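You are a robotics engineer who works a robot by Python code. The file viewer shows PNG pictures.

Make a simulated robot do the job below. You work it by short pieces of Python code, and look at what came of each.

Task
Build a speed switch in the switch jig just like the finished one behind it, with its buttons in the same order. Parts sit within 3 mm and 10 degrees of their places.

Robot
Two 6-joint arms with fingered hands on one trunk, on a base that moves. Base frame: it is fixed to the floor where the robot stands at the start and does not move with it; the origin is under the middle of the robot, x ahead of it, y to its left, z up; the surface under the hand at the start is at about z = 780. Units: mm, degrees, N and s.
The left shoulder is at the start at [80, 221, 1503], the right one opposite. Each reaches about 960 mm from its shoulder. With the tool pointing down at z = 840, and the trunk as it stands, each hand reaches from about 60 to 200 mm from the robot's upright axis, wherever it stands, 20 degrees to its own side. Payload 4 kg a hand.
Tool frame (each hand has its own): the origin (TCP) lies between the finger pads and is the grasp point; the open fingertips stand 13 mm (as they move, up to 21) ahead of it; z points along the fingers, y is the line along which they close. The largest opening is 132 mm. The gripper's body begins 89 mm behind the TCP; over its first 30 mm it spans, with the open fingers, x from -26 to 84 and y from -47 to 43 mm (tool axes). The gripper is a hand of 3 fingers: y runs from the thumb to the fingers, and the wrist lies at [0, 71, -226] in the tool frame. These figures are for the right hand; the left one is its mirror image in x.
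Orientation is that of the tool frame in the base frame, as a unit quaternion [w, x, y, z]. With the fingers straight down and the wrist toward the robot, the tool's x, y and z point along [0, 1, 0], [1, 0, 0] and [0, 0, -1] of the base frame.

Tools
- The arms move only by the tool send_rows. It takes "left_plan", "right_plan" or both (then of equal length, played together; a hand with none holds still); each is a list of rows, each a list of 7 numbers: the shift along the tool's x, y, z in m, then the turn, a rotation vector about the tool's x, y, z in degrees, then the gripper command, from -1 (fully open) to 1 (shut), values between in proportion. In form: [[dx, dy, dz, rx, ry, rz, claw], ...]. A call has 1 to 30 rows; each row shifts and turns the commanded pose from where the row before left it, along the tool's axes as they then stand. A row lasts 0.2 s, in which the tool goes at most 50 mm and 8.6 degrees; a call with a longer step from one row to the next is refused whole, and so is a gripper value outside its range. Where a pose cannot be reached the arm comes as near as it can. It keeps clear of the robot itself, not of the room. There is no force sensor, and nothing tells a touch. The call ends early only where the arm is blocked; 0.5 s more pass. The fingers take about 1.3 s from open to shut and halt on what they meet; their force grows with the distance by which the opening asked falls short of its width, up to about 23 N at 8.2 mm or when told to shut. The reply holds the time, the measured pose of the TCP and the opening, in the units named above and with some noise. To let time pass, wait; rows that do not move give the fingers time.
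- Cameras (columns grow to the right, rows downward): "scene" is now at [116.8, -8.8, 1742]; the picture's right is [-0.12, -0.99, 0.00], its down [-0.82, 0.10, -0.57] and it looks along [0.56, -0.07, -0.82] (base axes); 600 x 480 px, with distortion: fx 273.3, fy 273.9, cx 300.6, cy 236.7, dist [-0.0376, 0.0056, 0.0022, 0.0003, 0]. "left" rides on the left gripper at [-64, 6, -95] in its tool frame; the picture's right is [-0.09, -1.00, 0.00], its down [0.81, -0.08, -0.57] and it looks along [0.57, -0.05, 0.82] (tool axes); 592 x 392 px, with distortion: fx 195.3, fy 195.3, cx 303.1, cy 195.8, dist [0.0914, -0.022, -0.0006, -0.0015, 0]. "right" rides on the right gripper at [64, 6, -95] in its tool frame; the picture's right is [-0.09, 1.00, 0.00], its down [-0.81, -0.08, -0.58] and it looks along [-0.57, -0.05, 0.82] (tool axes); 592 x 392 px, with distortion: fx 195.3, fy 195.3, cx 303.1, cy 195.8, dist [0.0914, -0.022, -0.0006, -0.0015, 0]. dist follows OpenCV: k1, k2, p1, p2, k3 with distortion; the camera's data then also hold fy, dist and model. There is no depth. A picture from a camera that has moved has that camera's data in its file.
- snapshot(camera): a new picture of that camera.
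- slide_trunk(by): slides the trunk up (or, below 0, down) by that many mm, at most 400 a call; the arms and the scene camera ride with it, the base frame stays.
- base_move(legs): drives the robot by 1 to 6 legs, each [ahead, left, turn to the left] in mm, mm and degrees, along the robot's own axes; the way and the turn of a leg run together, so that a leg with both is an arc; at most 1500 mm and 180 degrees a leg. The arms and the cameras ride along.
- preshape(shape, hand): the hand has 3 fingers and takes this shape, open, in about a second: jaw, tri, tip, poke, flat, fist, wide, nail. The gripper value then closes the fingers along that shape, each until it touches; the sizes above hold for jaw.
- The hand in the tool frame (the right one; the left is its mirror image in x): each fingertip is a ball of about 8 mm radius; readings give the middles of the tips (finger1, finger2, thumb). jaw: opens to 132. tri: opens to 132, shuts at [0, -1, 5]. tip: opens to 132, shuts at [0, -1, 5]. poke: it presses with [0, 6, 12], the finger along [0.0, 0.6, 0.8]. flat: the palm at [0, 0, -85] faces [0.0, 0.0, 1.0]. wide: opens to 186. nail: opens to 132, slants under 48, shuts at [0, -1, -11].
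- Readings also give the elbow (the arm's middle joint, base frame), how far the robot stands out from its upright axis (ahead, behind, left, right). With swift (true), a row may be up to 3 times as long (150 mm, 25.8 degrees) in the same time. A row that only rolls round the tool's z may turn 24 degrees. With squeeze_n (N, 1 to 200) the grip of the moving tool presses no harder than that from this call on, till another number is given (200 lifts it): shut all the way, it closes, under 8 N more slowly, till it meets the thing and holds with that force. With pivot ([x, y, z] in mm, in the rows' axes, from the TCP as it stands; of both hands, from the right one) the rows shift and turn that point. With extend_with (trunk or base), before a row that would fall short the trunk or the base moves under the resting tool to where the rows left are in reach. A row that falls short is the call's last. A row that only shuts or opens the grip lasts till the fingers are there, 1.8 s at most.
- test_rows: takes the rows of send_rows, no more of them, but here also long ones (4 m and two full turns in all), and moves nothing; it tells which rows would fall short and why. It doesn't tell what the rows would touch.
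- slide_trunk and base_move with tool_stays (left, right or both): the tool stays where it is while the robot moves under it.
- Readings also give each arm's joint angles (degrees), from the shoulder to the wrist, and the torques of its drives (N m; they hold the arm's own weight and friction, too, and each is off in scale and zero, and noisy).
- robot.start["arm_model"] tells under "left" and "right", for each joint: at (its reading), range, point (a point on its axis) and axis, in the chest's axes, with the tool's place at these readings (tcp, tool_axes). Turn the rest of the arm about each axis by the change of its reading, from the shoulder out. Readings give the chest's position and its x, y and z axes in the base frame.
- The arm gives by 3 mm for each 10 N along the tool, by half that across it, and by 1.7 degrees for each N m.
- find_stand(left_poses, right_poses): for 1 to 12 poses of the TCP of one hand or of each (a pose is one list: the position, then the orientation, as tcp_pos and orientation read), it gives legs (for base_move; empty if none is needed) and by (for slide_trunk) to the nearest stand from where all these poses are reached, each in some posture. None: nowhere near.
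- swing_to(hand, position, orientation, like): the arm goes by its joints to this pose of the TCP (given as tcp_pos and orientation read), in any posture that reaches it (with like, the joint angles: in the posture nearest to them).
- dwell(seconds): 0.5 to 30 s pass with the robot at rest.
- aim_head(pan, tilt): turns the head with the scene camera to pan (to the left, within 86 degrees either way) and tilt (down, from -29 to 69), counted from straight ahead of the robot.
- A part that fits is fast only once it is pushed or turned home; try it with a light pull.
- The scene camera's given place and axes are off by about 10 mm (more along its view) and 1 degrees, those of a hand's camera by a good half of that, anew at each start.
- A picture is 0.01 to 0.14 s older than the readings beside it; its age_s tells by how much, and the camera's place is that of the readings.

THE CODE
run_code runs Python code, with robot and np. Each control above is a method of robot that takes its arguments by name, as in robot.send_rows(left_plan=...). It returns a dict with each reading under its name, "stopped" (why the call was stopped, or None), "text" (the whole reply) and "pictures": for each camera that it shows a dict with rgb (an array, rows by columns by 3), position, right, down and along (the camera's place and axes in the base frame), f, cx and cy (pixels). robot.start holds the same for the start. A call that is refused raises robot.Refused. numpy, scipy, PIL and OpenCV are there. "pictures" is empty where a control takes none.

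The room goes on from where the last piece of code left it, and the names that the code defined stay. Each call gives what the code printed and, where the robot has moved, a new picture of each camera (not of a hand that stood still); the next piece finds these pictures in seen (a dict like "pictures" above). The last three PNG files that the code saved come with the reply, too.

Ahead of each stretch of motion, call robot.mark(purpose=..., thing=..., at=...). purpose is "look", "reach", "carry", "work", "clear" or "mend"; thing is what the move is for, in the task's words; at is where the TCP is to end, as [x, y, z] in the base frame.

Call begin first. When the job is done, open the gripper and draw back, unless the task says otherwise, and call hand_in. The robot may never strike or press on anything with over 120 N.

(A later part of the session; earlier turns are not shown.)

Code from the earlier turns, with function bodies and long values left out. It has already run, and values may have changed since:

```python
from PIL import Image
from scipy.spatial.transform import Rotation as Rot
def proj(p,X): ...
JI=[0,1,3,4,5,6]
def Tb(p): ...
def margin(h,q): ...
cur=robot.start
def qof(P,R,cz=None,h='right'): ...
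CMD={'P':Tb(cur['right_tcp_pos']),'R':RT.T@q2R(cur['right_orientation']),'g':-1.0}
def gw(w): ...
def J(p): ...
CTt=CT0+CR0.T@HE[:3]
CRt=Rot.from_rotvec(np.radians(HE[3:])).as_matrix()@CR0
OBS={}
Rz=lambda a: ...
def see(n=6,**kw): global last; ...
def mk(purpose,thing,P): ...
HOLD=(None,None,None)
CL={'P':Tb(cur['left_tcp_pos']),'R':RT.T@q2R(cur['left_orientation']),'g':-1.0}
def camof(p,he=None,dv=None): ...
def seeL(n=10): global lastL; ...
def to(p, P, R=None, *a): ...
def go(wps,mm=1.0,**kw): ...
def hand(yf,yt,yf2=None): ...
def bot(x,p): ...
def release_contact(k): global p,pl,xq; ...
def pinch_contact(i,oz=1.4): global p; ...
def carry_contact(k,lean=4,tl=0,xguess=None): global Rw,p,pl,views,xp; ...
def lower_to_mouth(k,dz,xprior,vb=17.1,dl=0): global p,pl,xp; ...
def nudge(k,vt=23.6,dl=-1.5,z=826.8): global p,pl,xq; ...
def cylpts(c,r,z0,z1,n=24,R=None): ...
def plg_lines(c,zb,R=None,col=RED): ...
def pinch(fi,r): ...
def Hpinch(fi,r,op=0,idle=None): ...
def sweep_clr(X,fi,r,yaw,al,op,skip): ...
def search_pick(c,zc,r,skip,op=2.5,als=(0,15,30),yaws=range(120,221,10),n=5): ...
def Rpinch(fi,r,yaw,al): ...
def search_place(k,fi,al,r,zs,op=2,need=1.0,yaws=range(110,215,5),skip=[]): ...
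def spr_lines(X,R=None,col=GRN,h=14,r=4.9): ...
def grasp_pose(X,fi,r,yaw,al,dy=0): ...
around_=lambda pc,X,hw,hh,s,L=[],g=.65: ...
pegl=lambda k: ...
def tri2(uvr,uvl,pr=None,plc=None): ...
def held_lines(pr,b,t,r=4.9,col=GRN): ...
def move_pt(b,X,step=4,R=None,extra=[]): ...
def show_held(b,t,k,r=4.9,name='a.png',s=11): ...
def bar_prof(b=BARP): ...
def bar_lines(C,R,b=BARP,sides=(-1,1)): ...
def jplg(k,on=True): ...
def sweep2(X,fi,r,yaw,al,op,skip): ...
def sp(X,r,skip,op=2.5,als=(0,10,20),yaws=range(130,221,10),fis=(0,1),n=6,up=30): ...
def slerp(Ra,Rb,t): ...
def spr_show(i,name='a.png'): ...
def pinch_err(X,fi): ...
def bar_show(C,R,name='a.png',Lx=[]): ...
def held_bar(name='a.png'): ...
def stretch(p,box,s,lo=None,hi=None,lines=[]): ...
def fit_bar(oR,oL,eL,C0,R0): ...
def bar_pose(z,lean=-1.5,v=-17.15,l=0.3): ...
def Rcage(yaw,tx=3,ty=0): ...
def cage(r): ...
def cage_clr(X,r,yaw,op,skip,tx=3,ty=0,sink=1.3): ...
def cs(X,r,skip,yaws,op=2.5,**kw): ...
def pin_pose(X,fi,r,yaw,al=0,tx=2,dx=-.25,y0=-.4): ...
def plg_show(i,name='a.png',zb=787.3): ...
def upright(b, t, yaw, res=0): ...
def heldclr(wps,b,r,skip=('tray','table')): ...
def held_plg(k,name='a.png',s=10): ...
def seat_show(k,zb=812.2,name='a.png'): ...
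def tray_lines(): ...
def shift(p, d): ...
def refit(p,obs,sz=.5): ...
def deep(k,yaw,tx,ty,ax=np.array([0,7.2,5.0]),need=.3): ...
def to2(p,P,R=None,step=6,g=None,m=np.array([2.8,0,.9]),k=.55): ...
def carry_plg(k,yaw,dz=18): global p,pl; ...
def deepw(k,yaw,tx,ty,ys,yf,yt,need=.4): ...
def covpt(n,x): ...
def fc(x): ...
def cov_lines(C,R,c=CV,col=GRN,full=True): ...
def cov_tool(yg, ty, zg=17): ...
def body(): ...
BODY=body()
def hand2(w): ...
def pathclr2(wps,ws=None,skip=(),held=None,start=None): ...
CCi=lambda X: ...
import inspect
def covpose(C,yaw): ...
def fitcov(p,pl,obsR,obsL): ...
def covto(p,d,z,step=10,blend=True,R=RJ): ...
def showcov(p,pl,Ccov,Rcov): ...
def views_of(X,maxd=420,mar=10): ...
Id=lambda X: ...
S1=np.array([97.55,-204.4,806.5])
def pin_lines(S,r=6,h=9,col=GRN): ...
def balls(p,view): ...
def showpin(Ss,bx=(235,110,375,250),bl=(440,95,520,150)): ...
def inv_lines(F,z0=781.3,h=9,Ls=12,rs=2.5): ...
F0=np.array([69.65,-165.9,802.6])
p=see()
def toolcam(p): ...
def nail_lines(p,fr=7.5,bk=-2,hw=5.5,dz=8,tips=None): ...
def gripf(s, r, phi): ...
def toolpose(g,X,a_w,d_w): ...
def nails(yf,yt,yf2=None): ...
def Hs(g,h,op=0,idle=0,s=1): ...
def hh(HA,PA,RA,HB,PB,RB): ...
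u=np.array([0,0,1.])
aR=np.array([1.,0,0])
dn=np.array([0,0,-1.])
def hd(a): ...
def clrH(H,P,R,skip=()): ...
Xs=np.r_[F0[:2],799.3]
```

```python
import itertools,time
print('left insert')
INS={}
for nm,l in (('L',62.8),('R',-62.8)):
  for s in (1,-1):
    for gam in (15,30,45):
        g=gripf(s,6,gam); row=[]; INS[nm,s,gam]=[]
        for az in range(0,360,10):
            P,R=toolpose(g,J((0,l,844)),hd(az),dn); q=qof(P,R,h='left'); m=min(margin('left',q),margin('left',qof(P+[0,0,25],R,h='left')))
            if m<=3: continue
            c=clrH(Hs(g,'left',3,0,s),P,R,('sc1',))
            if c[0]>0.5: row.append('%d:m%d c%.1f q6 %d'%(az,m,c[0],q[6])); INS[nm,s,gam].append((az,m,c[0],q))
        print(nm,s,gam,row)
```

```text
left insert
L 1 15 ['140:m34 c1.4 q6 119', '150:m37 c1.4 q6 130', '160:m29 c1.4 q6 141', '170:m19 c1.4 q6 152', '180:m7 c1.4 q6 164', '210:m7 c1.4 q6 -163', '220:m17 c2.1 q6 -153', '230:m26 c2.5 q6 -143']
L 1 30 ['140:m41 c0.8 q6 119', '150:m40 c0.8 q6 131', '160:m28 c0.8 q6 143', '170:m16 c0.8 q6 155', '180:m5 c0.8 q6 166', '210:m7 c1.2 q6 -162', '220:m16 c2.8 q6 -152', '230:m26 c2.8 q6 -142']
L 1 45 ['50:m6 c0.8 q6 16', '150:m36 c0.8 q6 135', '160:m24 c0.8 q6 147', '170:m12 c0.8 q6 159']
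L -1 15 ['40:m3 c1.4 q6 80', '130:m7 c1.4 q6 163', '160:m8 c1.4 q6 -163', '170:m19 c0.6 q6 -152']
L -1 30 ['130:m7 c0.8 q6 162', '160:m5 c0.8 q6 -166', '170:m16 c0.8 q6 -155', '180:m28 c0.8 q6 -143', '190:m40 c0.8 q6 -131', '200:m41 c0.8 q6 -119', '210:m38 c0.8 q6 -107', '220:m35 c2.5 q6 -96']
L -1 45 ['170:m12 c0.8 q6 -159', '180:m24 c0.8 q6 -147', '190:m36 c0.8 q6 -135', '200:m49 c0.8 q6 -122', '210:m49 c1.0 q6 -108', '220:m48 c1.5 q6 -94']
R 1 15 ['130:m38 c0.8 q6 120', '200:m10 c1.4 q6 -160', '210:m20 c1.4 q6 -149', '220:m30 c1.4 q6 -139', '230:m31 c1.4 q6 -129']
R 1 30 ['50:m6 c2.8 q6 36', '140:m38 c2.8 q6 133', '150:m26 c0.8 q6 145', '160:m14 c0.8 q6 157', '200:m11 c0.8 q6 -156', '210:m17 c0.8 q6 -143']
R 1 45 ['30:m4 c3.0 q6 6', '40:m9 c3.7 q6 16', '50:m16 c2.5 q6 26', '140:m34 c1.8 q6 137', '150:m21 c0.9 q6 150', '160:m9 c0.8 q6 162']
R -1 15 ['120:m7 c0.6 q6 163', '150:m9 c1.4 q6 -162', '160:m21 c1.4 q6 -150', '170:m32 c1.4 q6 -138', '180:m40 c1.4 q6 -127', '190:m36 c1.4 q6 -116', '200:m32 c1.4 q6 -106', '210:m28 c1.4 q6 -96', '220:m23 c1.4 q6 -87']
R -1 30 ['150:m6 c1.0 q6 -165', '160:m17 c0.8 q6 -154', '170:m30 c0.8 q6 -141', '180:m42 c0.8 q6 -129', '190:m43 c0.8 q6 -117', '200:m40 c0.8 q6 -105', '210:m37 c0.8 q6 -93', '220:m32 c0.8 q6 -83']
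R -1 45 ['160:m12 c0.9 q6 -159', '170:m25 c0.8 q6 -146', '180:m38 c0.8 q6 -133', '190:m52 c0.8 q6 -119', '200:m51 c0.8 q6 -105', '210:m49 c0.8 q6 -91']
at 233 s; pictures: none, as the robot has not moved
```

```python
rng=np.random.default_rng(0)
qL0=np.array(cur['left_joint angles'])
combos=[]
for sR in (1,-1):
  for sL in (1,-1):
    for sg in (90,-90):
      for gR,gL in ((30,30),(40,30),(45,15),(40,20),(45,30)):
        g1=gripf(sR,2.5,gR); g2=gripf(sL,6,gL); PR,RR=toolpose(g1,-8.3*u,aR,u); best=[]
        for da in (-20,-10,0,10,20):
            PL_,RL=toolpose(g2,4.7*u,Rz(sg+da)@aR,-u)
            best.append((min(hh(Hs(g1,'right',o1,3,sR),PR,RR,Hs(g2,'left',o2,2,sL),PL_,RL) for o1,o2 in ((0,0),(0,4),(4,0))),da,PL_,RL))
        c,da,PL_,RL=max(best,key=lambda x:x[0])
        if c>2.4: combos.append((sR,sL,sg+da,gR,gL,c,PR,RR,PL_,RL))
print(len(combos))
t0=time.time(); out=[]
Rs=Rot.random(6000,random_state=1).as_matrix()
for cb in combos:
    sR,sL,sg,gR,gL,c,PR,RR,PL_,RL=cb
    qp=qof(*toolpose(gripf(sR,2.5,gR),Xs,hd(100 if sR==1 else 260),dn)); best=[]
    for Rw in Rs:
        zR=Rw@RR[:,2]; zL=Rw@RL[:,2]
        if zR[2]>-.15 or zL[2]>-.15 or zR@hd(123)<.3 or zL@hd(123)>-.3: continue
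        X=np.array([rng.uniform(60,130),rng.uniform(-170,60),rng.uniform(880,900)])
        qR=qof(X+Rw@PR,Rw@RR); mR=margin('right',qR)
        if mR<8: continue
        qL=qof(X+Rw@PL_,Rw@RL,h='left'); mL=margin('left',qL)
        if mL<8: continue
        ins=[(np.abs(qi-qL)[4:].sum(),nm,az) for nm in 'LR' for az,m,cc,qi in INS[nm,sL,30 if gL>=25 else 15] if m>10]
        ci=min(ins); cost=np.abs(qp-qR)[4:].sum()+ci[0]+.5*np.abs(qL0-qL)[4:].sum()
        best.append((cost,X,Rw,qR,qL,mR,mL,ci,zR,zL))
    best.sort(key=lambda x:x[0])
    if best:
        b=best[0]; out.append((b[0],cb,best))
        print(cb[:5],'c%.1f'%c,'n',len(best),'cost %d'%b[0],'X',b[1].round(0),'u',(b[2]@u).round(2),'qR',b[3][JI].round(0),'qL',b[4][JI].round(0),b[7][1:],'zR',b[8].round(2),'zL',b[9].round(2))
print(time.time()-t0)
```

```text
26
(1, 1, 90, 30, 30) c2.7 n 1 cost 514 X [ 89.  18. 893.] u [ 0.21  0.97 -0.09] qR [  39.    2.   82.  111. -102.  104.] qL [-26.  35.  39. 105. -78. 107.] ('L', 140) zR [-0.27  0.92 -0.28] zL [ 0.01 -0.93 -0.37]
(1, 1, 100, 45, 30) c4.1 n 1 cost 528 X [ 83.  24. 886.] u [0.42 0.9  0.13] qR [  39.   -2.   89.  105. -105.   85.] qL [-26.  47.  19.  96. -93.  85.] ('L', 140) zR [-0.11  0.9  -0.41] zL [-0.08 -0.85 -0.51]
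(1, 1, -80, 40, 30) c3.4 n 2 cost 317 X [ 93.  43. 885.] u [-0.19  0.95 -0.24] qR [ 29. -16. 116.  43. -91. -33.] qL [-24.  25.  55.  90. -58. 154.] ('R', 150) zR [ 0.48  0.84 -0.23] zL [ 0.07 -0.96 -0.26]
(1, 1, -80, 45, 30) c4.3 n 1 cost 325 X [ 95.   2. 883.] u [-0.19  0.95 -0.24] qR [ 36. -19. 118.  43. -91. -36.] qL [-28.  24.  56.  91. -53. 154.] ('R', 150) zR [ 0.56  0.8  -0.22] zL [ 0.07 -0.96 -0.26]
(1, -1, -90, 40, 30) c3.5 n 2 cost 369 X [100.  55. 894.] u [0.38 0.85 0.38] qR [ 32. -14. 102.  92. -93.  30.] qL [-26.  39.  47.  35. -94. -88.] ('L', 220) zR [ 0.47  0.83 -0.3 ] zL [ 0.11 -0.96 -0.26]
(1, -1, -90, 45, 30) c4.3 n 4 cost 367 X [105. -38. 883.] u [0.48 0.69 0.54] qR [  49.  -16.   98.   98. -101.   25.] qL [-37.  44.  43.  24. -90. -88.] ('R', 220) zR [ 0.6   0.77 -0.21] zL [-0.02 -0.9  -0.44]
(-1, 1, 90, 40, 30) c3.5 n 33 cost 312 X [ 79.  38. 894.] u [-0.39  0.89  0.23] qR [ 37.  -9.  94. 112. -83.  96.] qL [ -29.   25.   76.   35.  -72. -139.] ('R', 210) zR [ 0.03  0.95 -0.31] zL [-0.04 -0.86 -0.51]
(-1, 1, 90, 45, 15) c3.9 n 39 cost 304 X [ 73.  43. 891.] u [-0.18  0.93  0.32] qR [ 32. -20.  97. 127. -70.  71.] qL [ -27.   21.   78.   45.  -65. -155.] ('R', 200) zR [ 0.38  0.91 -0.2 ] zL [ 0.   -0.87 -0.5 ]
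(-1, 1, 80, 40, 20) c3.6 n 31 cost 308 X [ 90.  19. 887.] u [-0.05  1.   -0.03] qR [ 36. -20.  98. 120. -80.  43.] qL [-26.  27.  53.  94. -61. 141.] ('L', 160) zR [ 0.59  0.79 -0.17] zL [ 0.03 -0.95 -0.31]
(-1, 1, 90, 45, 30) c4.3 n 38 cost 307 X [104.  59. 885.] u [-0.39  0.89  0.23] qR [ 33.  -8.  93. 109. -76.  94.] qL [ -27.   29.   66.   37.  -69. -144.] ('R', 210) zR [ 0.09  0.93 -0.37] zL [-0.04 -0.86 -0.51]
(-1, 1, -100, 40, 30) c3.0 n 21 cost 407 X [ 88.   6. 887.] u [-0.38  0.81  0.44] qR [ 40.   4.  80.  98. -90. 141.] qL [-33.   8.  79. 103. -64.  40.] ('L', 140) zR [-0.45  0.86 -0.24] zL [ 0.79 -0.52 -0.33]
(-1, 1, -100, 45, 30) c3.0 n 26 cost 416 X [102. -42. 882.] u [-0.22  0.87  0.45] qR [ 45.  10.  75.  83. -96. 162.] qL [-38.  12.  79.  95. -52.  71.] ('L', 140) zR [-0.58  0.78 -0.22] zL [ 0.62 -0.56 -0.55]
(-1, -1, 80, 40, 30) c3.4 n 16 cost 305 X [121. -31. 881.] u [-0.03  0.86  0.5 ] qR [ 48.  -8.  86. 114. -74. 119.] qL [-37.  22.  75.  26. -73. -64.] ('R', 220) zR [ 0.1   0.98 -0.16] zL [ 0.49 -0.83 -0.27]
(-1, -1, 80, 45, 30) c4.3 n 26 cost 292 X [ 91. -63. 885.] u [0.17 0.85 0.49] qR [ 53. -24. 100. 120. -66. 100.] qL [-37.  24.  69.  37. -71. -89.] ('R', 210) zR [ 0.46  0.86 -0.21] zL [ 0.24 -0.96 -0.18]
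(-1, -1, -90, 30, 30) c2.7 n 2 cost 554 X [ 71.  18. 887.] u [-0.64  0.76  0.1 ] qR [ 36.   7.  82.  95. -98. 132.] qL [-25.  29.  37. 122. -89.  86.] ('R', 220) zR [-0.53  0.75 -0.41] zL [ 0.17 -0.97 -0.16]
(-1, -1, -100, 40, 30) c4.0 n 12 cost 500 X [ 88. -11. 896.] u [-0.49  0.87  0.06] qR [  45.   -5.   91.  111. -100.   85.] qL [ -29.   33.   47.   92. -103.   51.] ('R', 220) zR [ 0.07  0.94 -0.32] zL [ 0.23 -0.83 -0.5 ]
(-1, -1, -110, 45, 15) c2.5 n 31 cost 460 X [108. -65. 891.] u [-0.43  0.9   0.07] qR [  54.   -5.   90.  111. -102.   80.] qL [ -34.   40.   29.   93. -102.   19.] ('R', 220) zR [ 0.24  0.92 -0.31] zL [ 0.36 -0.88 -0.32]
(-1, -1, -110, 40, 20) c3.4 n 17 cost 457 X [129. -64. 886.] u [-0.49  0.87  0.06] qR [  52.    3.   80.  110. -107.   85.] qL [-34.  43.  23.  93. -98.  23.] ('R', 220) zR [ 0.07  0.94 -0.32] zL [ 0.37 -0.84 -0.39]
(-1, -1, -100, 45, 30) c4.1 n 18 cost 494 X [111. -64. 889.] u [-0.49  0.87  0.06] qR [  53.   -2.   89.  108. -103.   85.] qL [-34.  40.  34.  92. -98.  44.] ('R', 220) zR [ 0.15  0.92 -0.36] zL [ 0.23 -0.83 -0.5 ]
2.510167121887207
at 233 s; pictures: none, as the robot has not moved
```

```python
def handN(yf,yt):
    S=[]
    def chain(x,pts):
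        for (y0,z0,r0),(y1,z1,r1) in zip(pts[:-1],pts[1:]):
            for t in np.linspace(0,1,9): S.append((x,y0+(y1-y0)*t,z0+(z1-z0)*t,r0+(r1-r0)*t))
    for x in (12,-12): chain(x,[(yf,-10.9,7.9),(yf+23,-18,9.5),(yf+38,-48,10.5),(30,-90,12)])
    chain(0,[(yt,-11.7,8.5),(yt-15,-22,9.5),(yt-42,-48,11),(-28,-90,13)])
    return np.array(S)
cN=np.array([0,3.55,-11.1])
def cageN(X,yaw,tx=2.5): R=Rcage(yaw,tx); return np.array(X,float)-R@cN,R
Xg=np.r_[S1[:2],805.6]
for yaw in (160,164,166,168,170):
    P,R=cageN(Xg,yaw); print(yaw,[round(margin('right',qof(P+[0,0,dz],R)),1) for dz in (0,20,45)],clrH(np.r_[handN(13.7,-14.3),BODY],P,R,('sc1','holder')))
for yaw in (140,150,160,170,180):
    P,R=cageN(J((0,62.8,842)),yaw); print(yaw,[round(margin('right',qof(P+[0,0,dz],R)),1) for dz in (0,20,45)],clrH(np.r_[handN(10.4,-11),BODY],P,R,('jcover','post1')))
Pg,Rg=cageN(Xg,167)
print(Pg,p['P'])
r=go([to2(p,Pg+[0,0,16],Rg,10,g=gw(14),m=np.array([2.8,.3,-.5])),to2(p,Pg+[0,0,4],Rg,6,g=gw(12),m=np.array([2.8,.3,-.5]))])
p=see(); pl=seeL()
tp=np.array([[12,14.2,-11],[-12,14.2,-11],[0,-14.8,-11.7]])
print('pin in tool',p['R'].T@(Xg-p['P']))
showpin([S1],bx=(245,140,385,270),bl=(465,100,545,155))
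```

```text
160 [np.float64(14.9), np.float64(14.0), np.float64(12.9)] (8.2, 'f0s')
164 [np.float64(10.2), np.float64(9.5), np.float64(8.6)] (9.6, 'f0s')
166 [np.float64(7.8), np.float64(7.2), np.float64(6.4)] (10.5, 'f0s')
168 [np.float64(5.4), np.float64(4.8), np.float64(4.2)] (11.4, 'f0s')
170 [np.float64(2.9), np.float64(2.5), np.float64(1.9)] (12.3, 'f0s')
140 [np.float64(11.2), np.float64(8.7), np.float64(5.6)] (4.0, 'jps0')
150 [np.float64(16.8), np.float64(14.2), np.float64(10.9)] (6.5, 'jps0')
160 [np.float64(22.2), np.float64(19.5), np.float64(16.0)] (4.2, 'jps0')
170 [np.float64(27.3), np.float64(24.4), np.float64(20.8)] (1.8, 'jps0')
180 [np.float64(31.9), np.float64(28.8), np.float64(25.0)] (-0.5, 'jps0')
[ 100.53 -205.09  794.36] [  99.89 -198.95  831.51]
t 234.4 stop None T [ 101.3 -205.3  797.6] rot [  0.1   2.2 -13.1] w 14.2 q [  34.9  -13.2  119.1   -8.7  -69.1 -166.3] chest 1342.9
Traceback (most recent call last):
  File "code21", line 21, in see
    pnp(p,**kw); P,R=toolof(p); p['P'],p['R']=P,R
    ~~~^^^^^^^^
  File "code27", line 22, in pnp
    p['mask']=handmask(p); _pnp(p,**kw)
              ~~~~~~~~^^^
  File "code27", line 14, in handmask
    m=np.zeros((392,592),np.uint8); t=p['tips']; H=hand(t[0][1],t[2][1],t[1][1]); c=toolcam(p)
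                                                                                    ~~~~~~~^^^
  File "code215", line 2, in toolcam
    c=dict(camof(p)); R,P=p['R'],p['P']
                          ~^^^^^
KeyError: 'R'
at 234 s; pictures: scene, right
```

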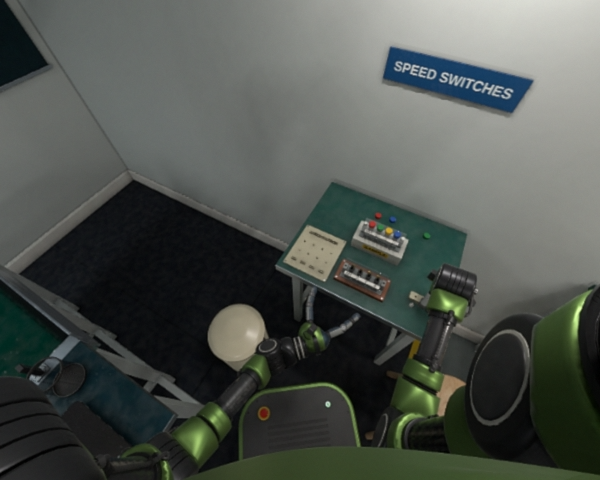

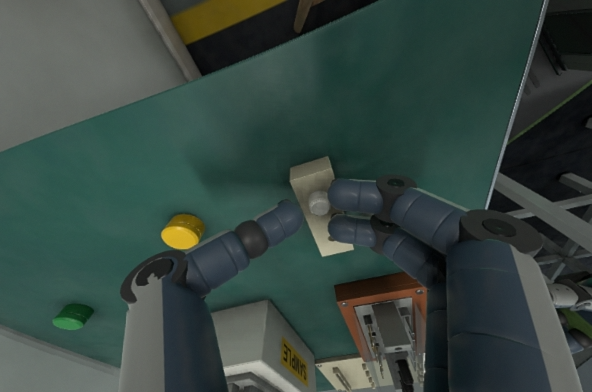

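```python
def toolcam(p):
    return dict(position=CTt,right=CRt[0],down=CRt[1],along=CRt[2],f=p['f'],fy=p['fy'],cx=p['cx'],cy=p['cy'],dist=p['dist'],rgb=p['rgb'])
_hand0=hand
def hand(yf,yt,yf2=None,shape=None):
    if (shape or cur['right_shape'])=='nail' and yf<33 and HN[0]: return handN(yf,yt)
    return _hand0(yf,yt,yf2)
HN=[True]
p=see(); pl=seeL()
print('pin in tool',p['R'].T@(Xg-p['P']))
showpin([S1],bx=(255,140,395,270),bl=(465,100,545,155))
```

```text
 pnp n 171 med 0.1 dv [ 0.25  1.12  0.02 -0.01 -0.02  0.02] sd [0.23 0.31 0.19]
  R140 tool [ 100.47 -204.04  797.84] cmd-tool [ 2.95 -0.81 -0.22] roterr [-0.21  0.05 -0.15] tips [[12.3, 14.4, -10.6], [-11.8, 14.2, -10.6], [-0.3, -15.1, -12.8]]
 pnpL n 239 med 0.14 dv [ 1.91 -4.93 -3.94 -0.11 -0.01  0.3 ] sd [0.23 0.16 0.14 0.02 0.03 0.04]
pin in tool [ 1.02  3.07 -7.64]
at 234 s; pictures: a.png, b.png
```

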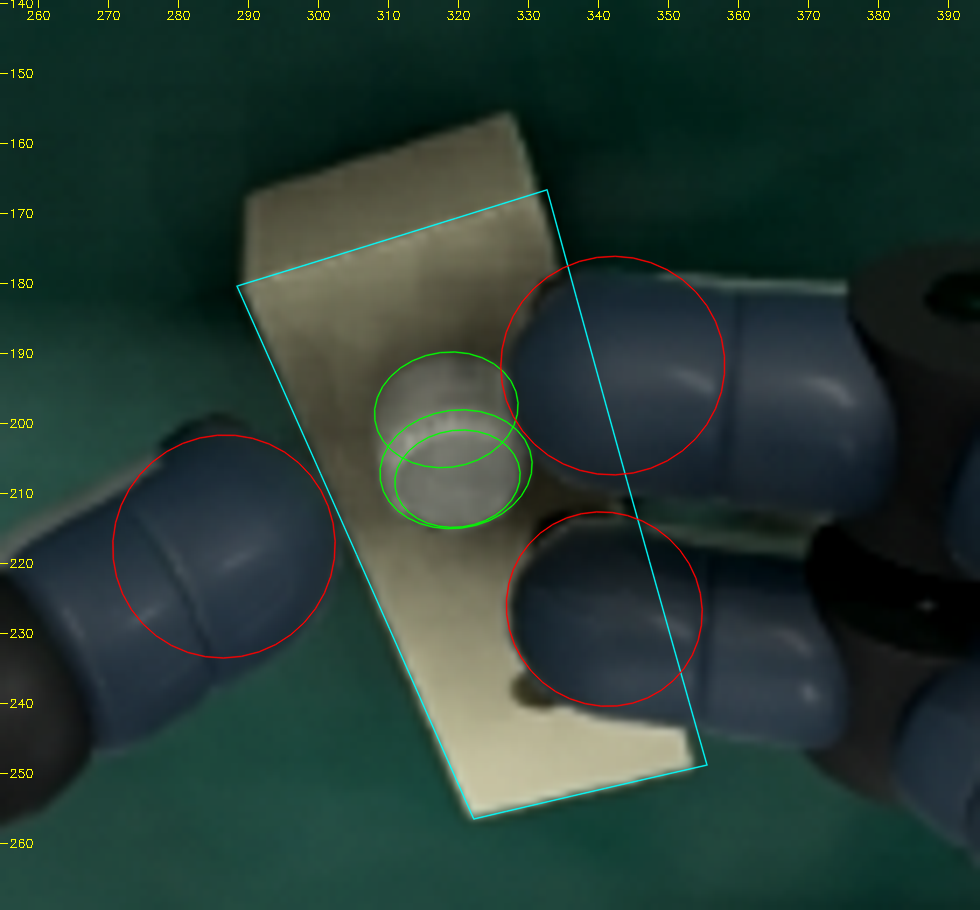

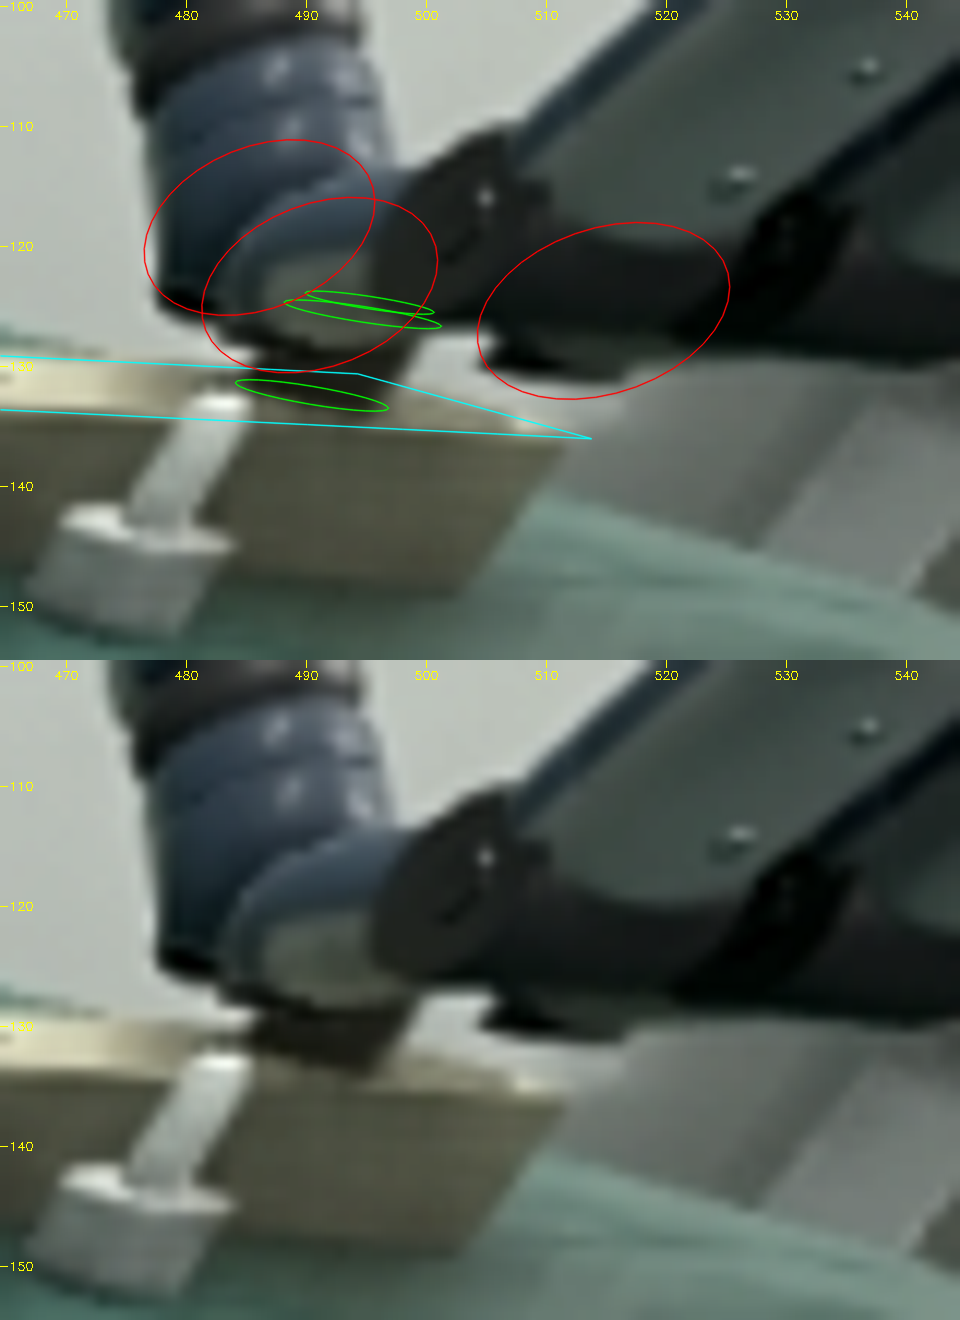

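```python
ct=toolcam(p)
a=stretch(p,(262,190,312,250),12,lo=15,hi=80); b=stretch(p,(318,172,368,248),12,lo=10,hi=80)
Image.fromarray(np.concatenate([np.pad(a,((0,192),(0,0),(0,0))),b],1)).save('a.png')
cl=camof(pl)
for z in (-3,-4,-5):
    print(z,[proj(cl,p['P']+p['R']@np.array([x,y,z])).round(1) for x,y in ((12,10),(12,15),(-12,10),(-12,15),(0,-14))])
print([(p['P']+p['R']@np.array([x,y,-4])).round(1) for x,y in ((12,10),(12,15),(-12,10),(-12,15),(0,-14))])
Image.fromarray(stretch(pl,(470,112,530,142),24,lo=0,hi=120)).save('b.png')
```

```text
-3 [array([506.9, 131.6]), array([510.2, 132.5]), array([484.3, 129.5]), array([487.2, 130.4]), array([482.1, 126.9])]
-4 [array([507.5, 130.7]), array([510.8, 131.6]), array([484.8, 128.7]), array([487.7, 129.5]), array([482.6, 126.1])]
-5 [array([508. , 129.9]), array([511.4, 130.7]), array([485.3, 127.8]), array([488.2, 128.6]), array([483. , 125.3])]
[array([  88.2, -213.5,  802.2]), array([  83.3, -212.4,  802.4]), array([  93.6, -190.1,  802.2]), array([  88.7, -189. ,  802.4]), array([ 114.3, -207.2,  801.3])]
at 234 s; pictures: a.png, b.png
```

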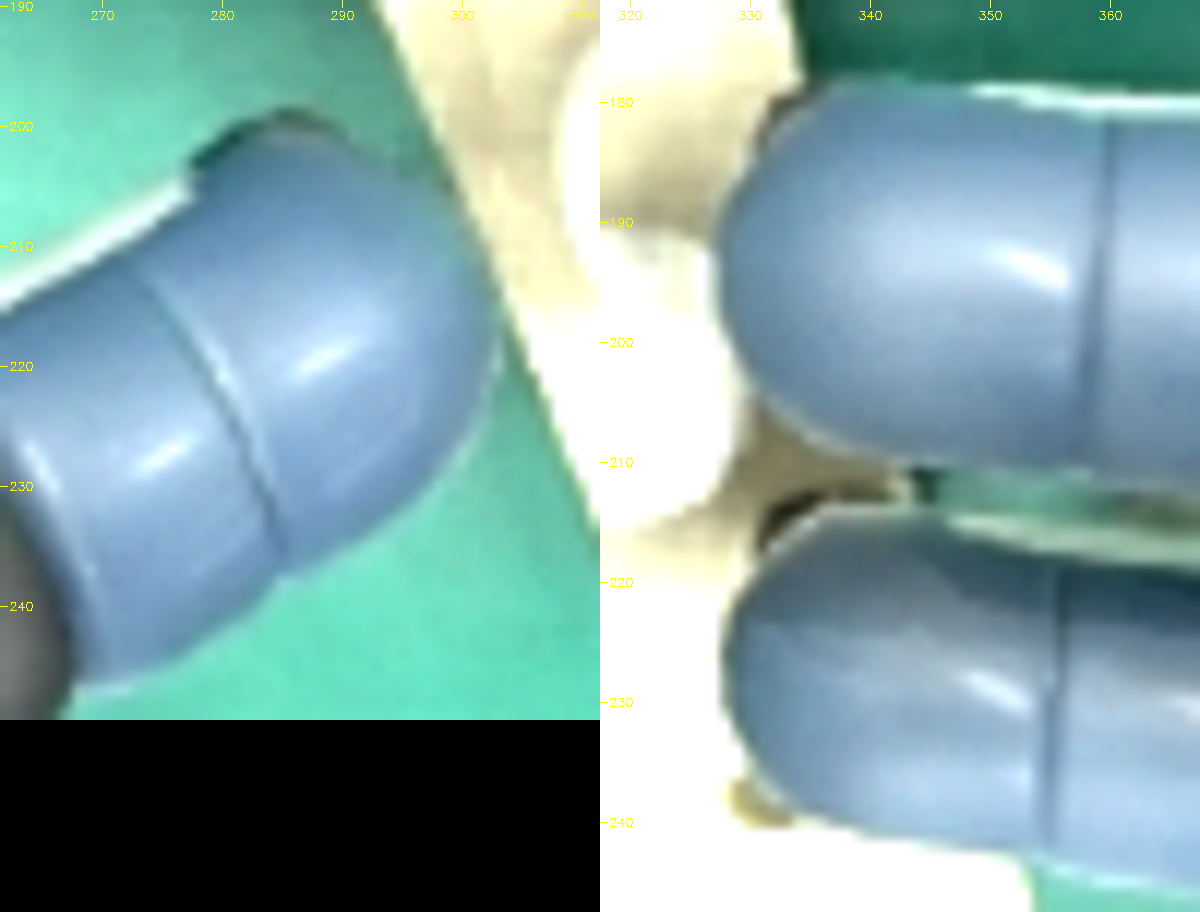

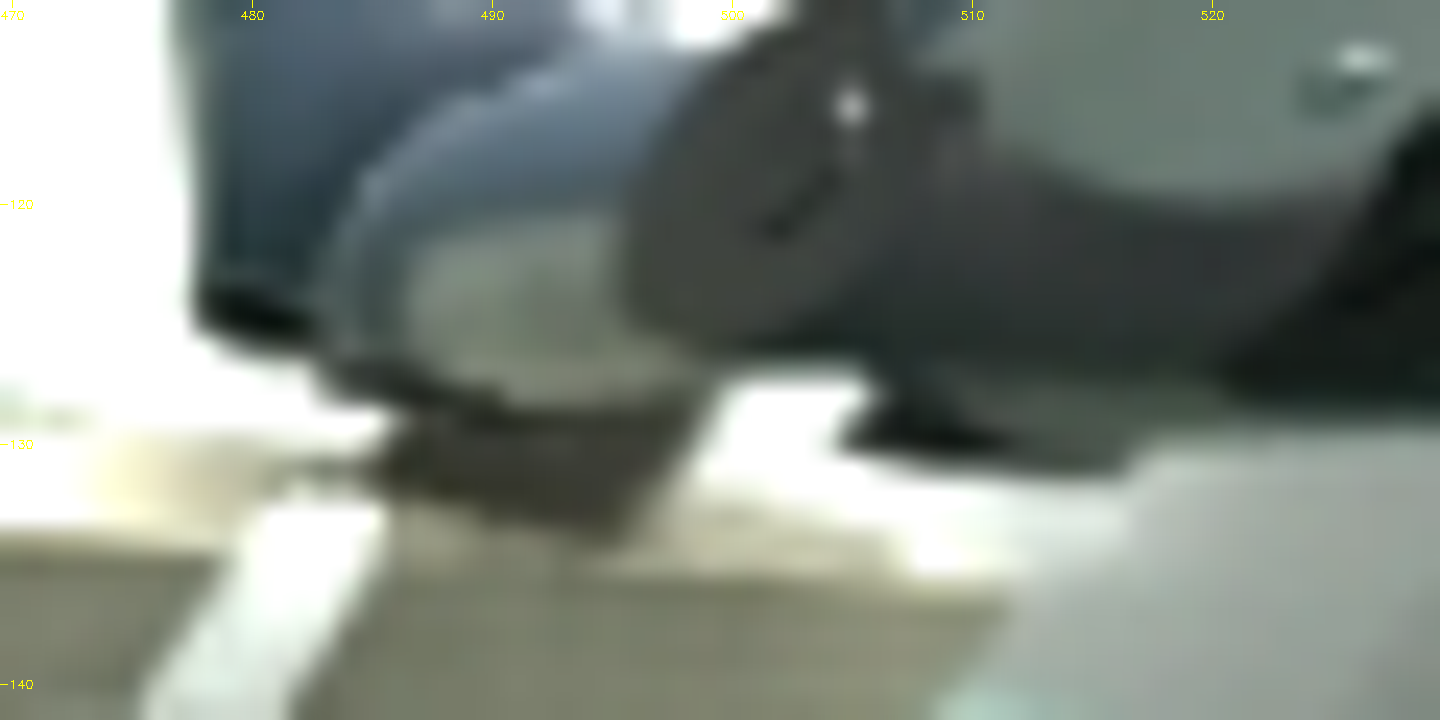

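```python
cN=np.array([0,3.55,-12.2])
Xg=np.array([97.7,-204.4,805.3])
Pg,Rg=cageN(Xg,167,tx=0.3); print(Pg)
r=go([to(p,Pg,Rg,2.5)])
p=see(); pl=seeL()
print('pin in tool',p['R'].T@(Xg-p['P']))
showpin([S1],bx=(255,140,395,270),bl=(465,100,545,155))
```

```text
[ 101.1  -205.18  793.08]
t 236.0 stop None T [ 103.2 -207.2  793.3] rot [  0.1   0.5 -13. ] w 11.8 q [  34.8  -14.3  118.9   -9.2  -66.2 -165.8] chest 1343.0
 pnp n 149 med 0.11 dv [-0.06  0.68  0.56  0.06 -0.02  0.03] sd [0.25 0.37 0.22]
  R141 tool [ 101.18 -204.92  793.48] cmd-tool [ 2.87 -1.07 -0.61] roterr [-0.1   0.29 -0.2 ] tips [[11.7, 14.5, -11.1], [-11.8, 14.2, -10.6], [0.2, -15.0, -12.3]]
 pnpL n 234 med 0.12 dv [ 1.91 -4.98 -3.93 -0.11 -0.03  0.31] sd [0.23 0.16 0.14 0.02 0.03 0.04]
pin in tool [  0.27   3.63 -11.79]
at 236 s; pictures: scene, right, a.png, b.png
```

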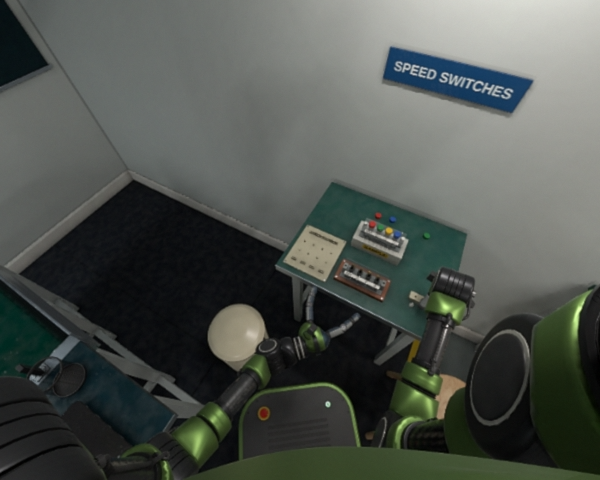

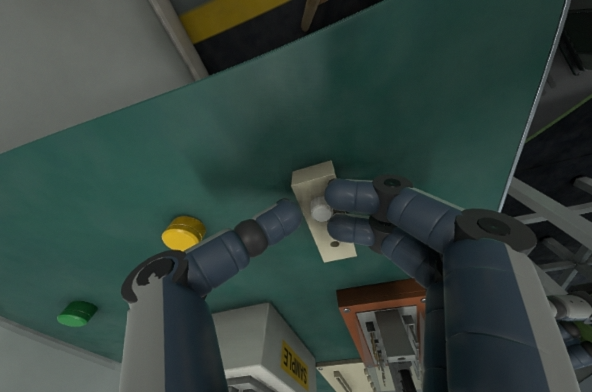

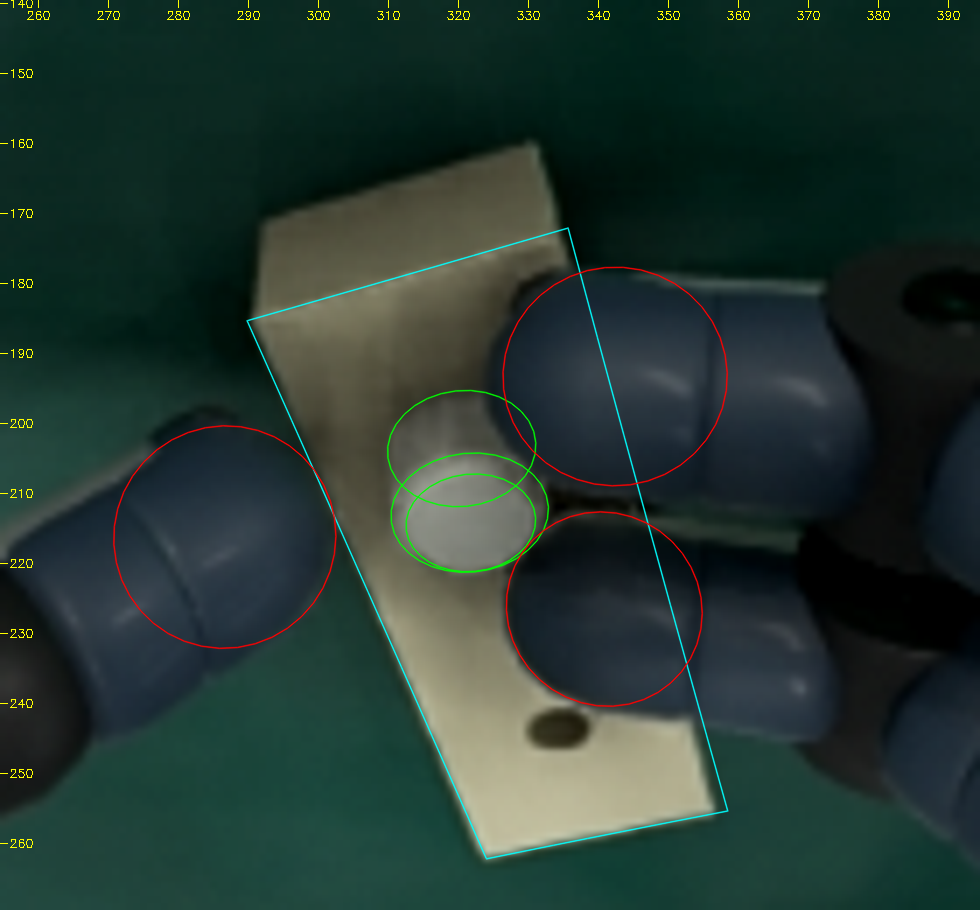

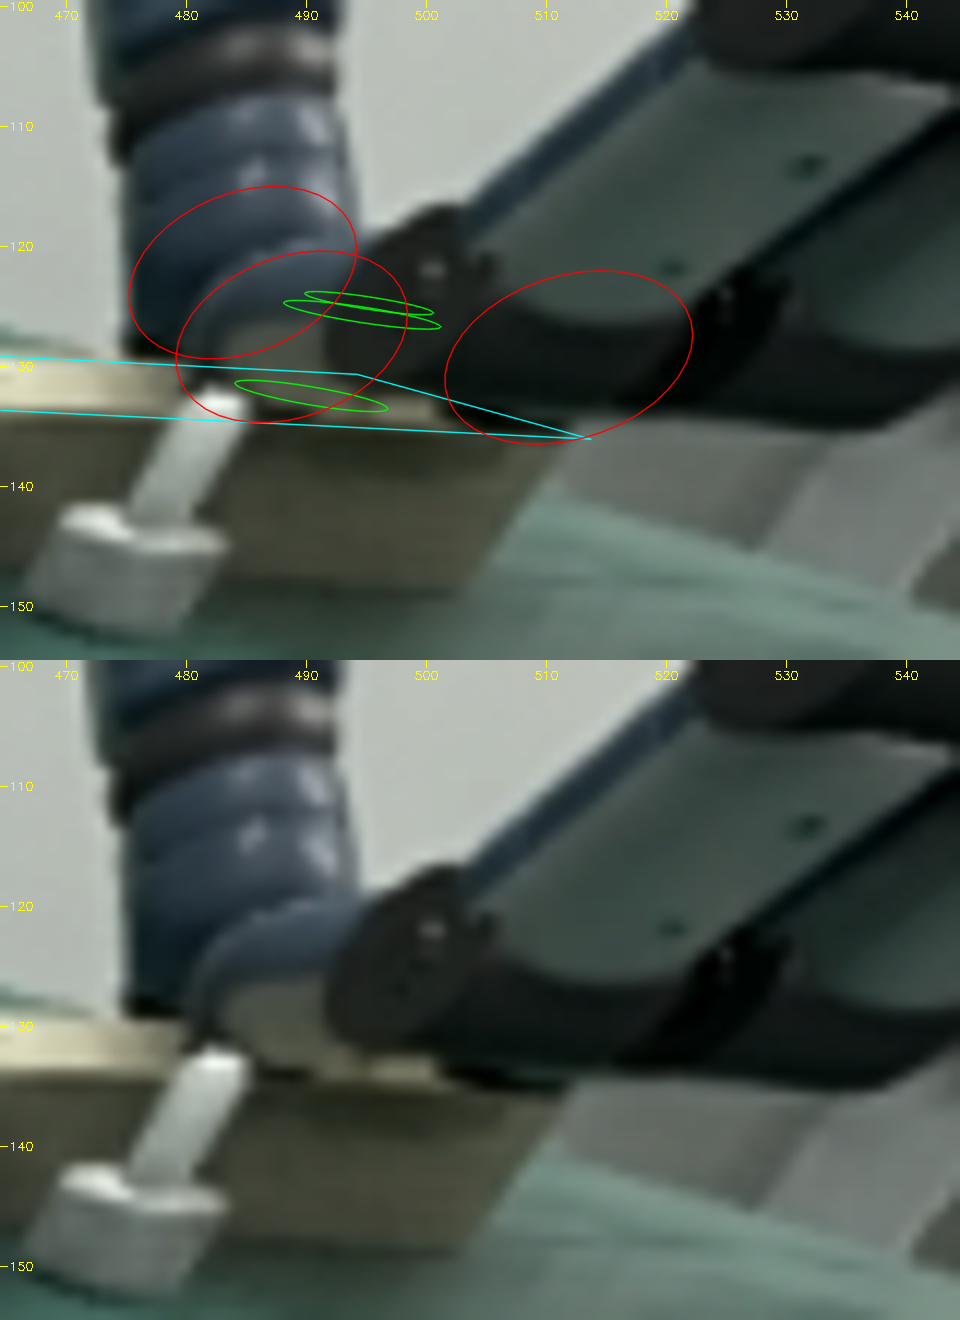

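```python
r=go([(CMD['P']+[0,0,-.3],None,gw(7),30),(None,None,1,30),HOLD],squeeze_n=4)
p=see(); pl=seeL()
print('pin in tool',p['R'].T@(Xg-p['P']))
showpin([S1],bx=(270,160,380,260),bl=(465,100,545,155))
```

```text
t 237.6 stop None T [ 103.1 -206.3  791.2] rot [  0.1   0.5 -13. ] w 2.6 q [  34.8  -14.2  118.8   -9.2  -66.1 -165.9] chest 1342.9
 pnp n 136 med 0.11 dv [ 0.69  0.09  0.35  0.02 -0.03  0.02] sd [0.25 0.38 0.22]
  R142 tool [ 102.16 -204.69  793.06] cmd-tool [ 1.89 -1.3  -0.49] roterr [-0.12  0.26 -0.18] tips [[12.2, 8.3, -11.0], [-11.7, 8.3, -10.9], [0.2, -11.2, -11.9]]
 pnpL n 234 med 0.13 dv [ 1.95 -4.97 -4.01 -0.12 -0.01  0.31] sd [0.23 0.16 0.14 0.02 0.03 0.04]
pin in tool [  0.71   4.52 -12.2 ]
at 238 s; pictures: scene, right, a.png, b.png
```

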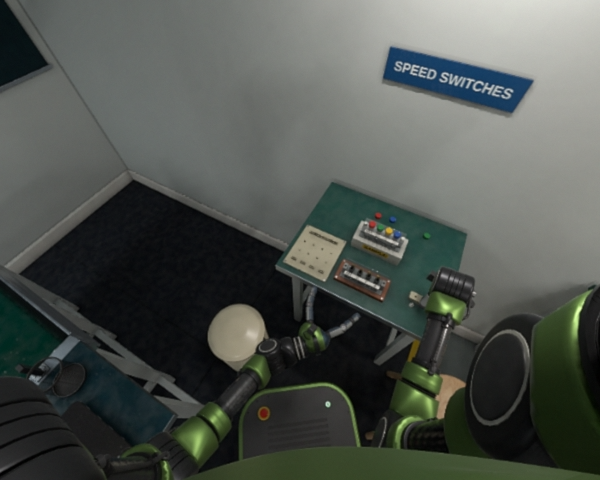

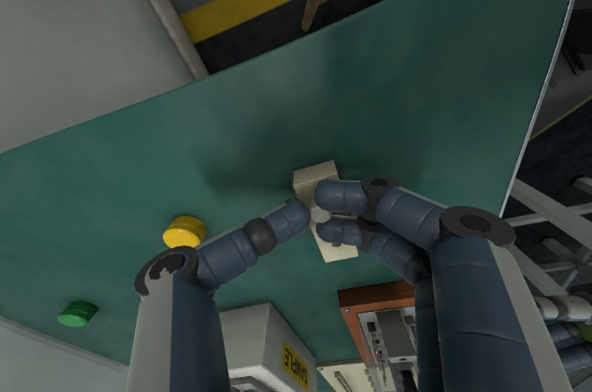

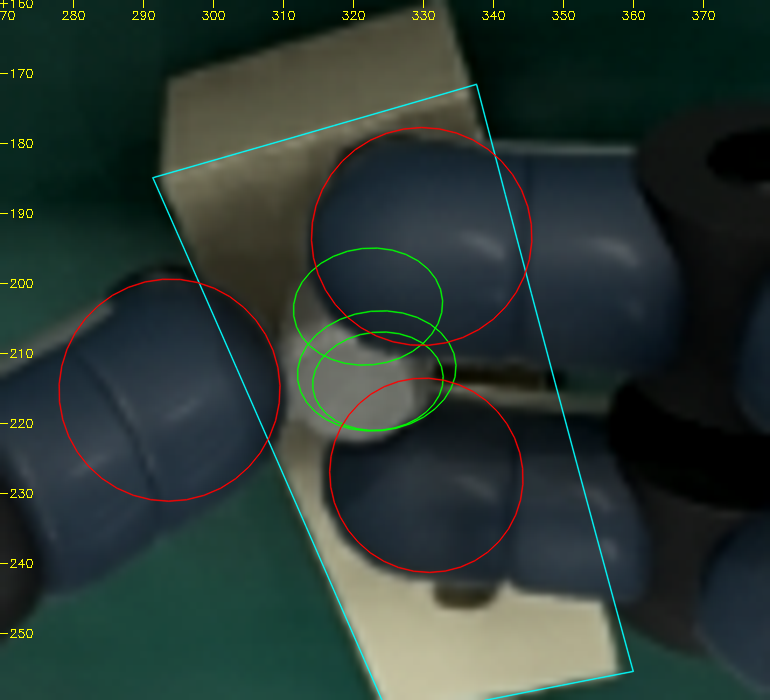

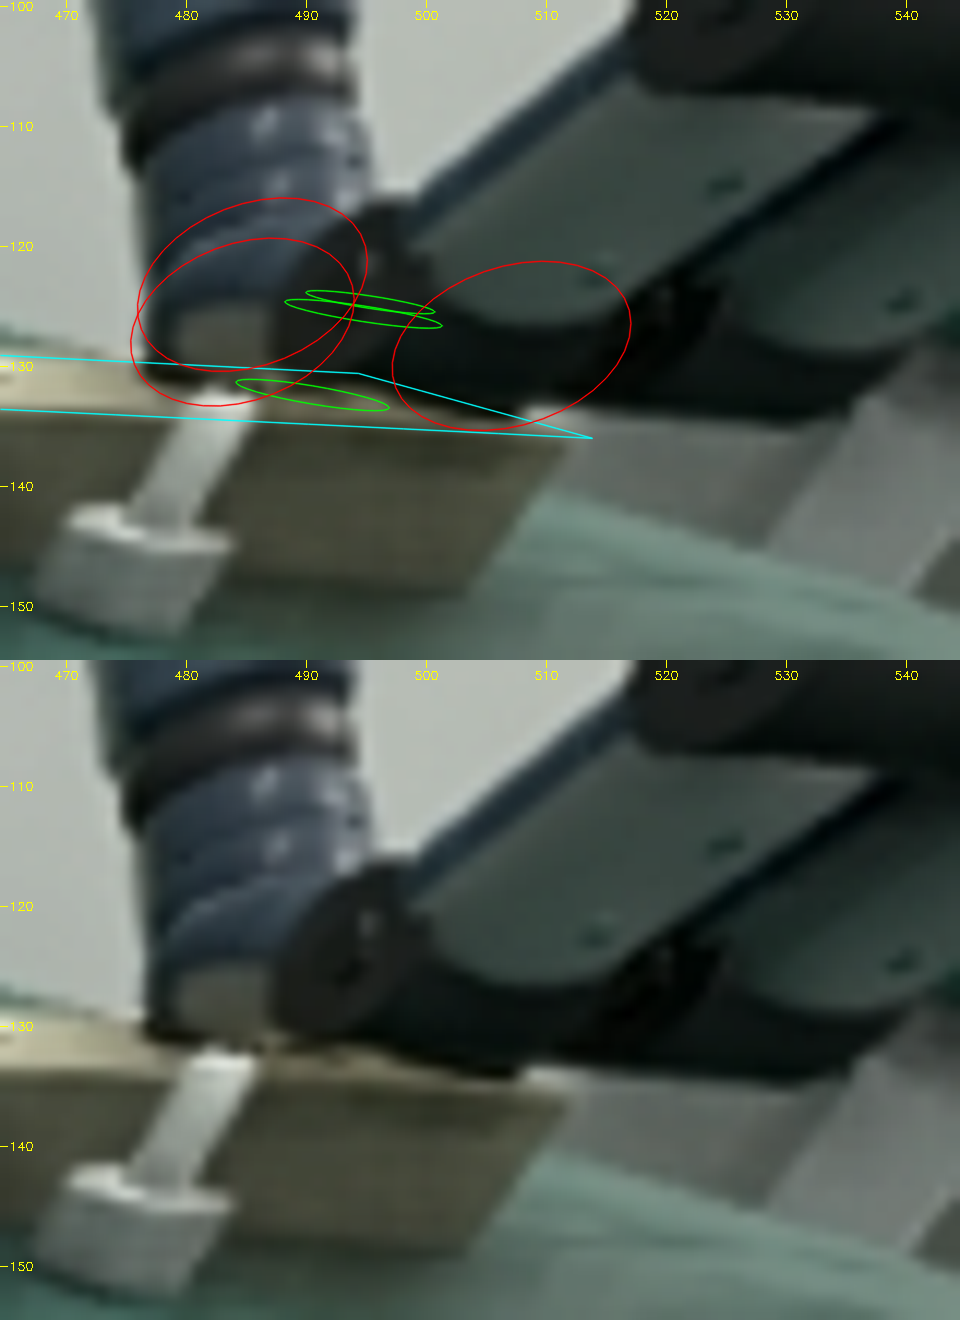

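```python
mk('carry','screw (cover pin)',J((0,62.8,831)))
r=go([(CMD['P']+[0.3,0,7.5],None,None,2.5)])
p=see(); pl=seeL()
Image.fromarray(stretch(p,(280,170,370,260),10,lo=10,hi=150)).save('a.png')
Image.fromarray(stretch(pl,(465,100,535,150),18,lo=0,hi=160)).save('b.png')
```

```text
t 239.0 stop None T [ 104.6 -207.5  800.7] rot [  0.1   0.5 -13. ] w 2.6 q [  34.8  -14.   119.8   -9.1  -67.3 -166. ] chest 1342.9
 pnp n 160 med 0.13 dv [-0.36  0.41  1.21  0.03 -0.03  0.02] sd [0.25 0.35 0.22]
  R143 tool [ 102.15 -204.38  799.76] cmd-tool [ 2.2  -1.62  0.3 ] roterr [-0.07  0.28 -0.14] tips [[12.2, 8.3, -11.0], [-11.7, 8.3, -10.9], [-0.1, -10.0, -12.7]]
 pnpL n 239 med 0.13 dv [ 1.95 -4.97 -3.99 -0.11 -0.02  0.31] sd [0.23 0.16 0.14 0.02 0.03 0.04]
at 239 s; pictures: scene, right, a.png, b.png
```

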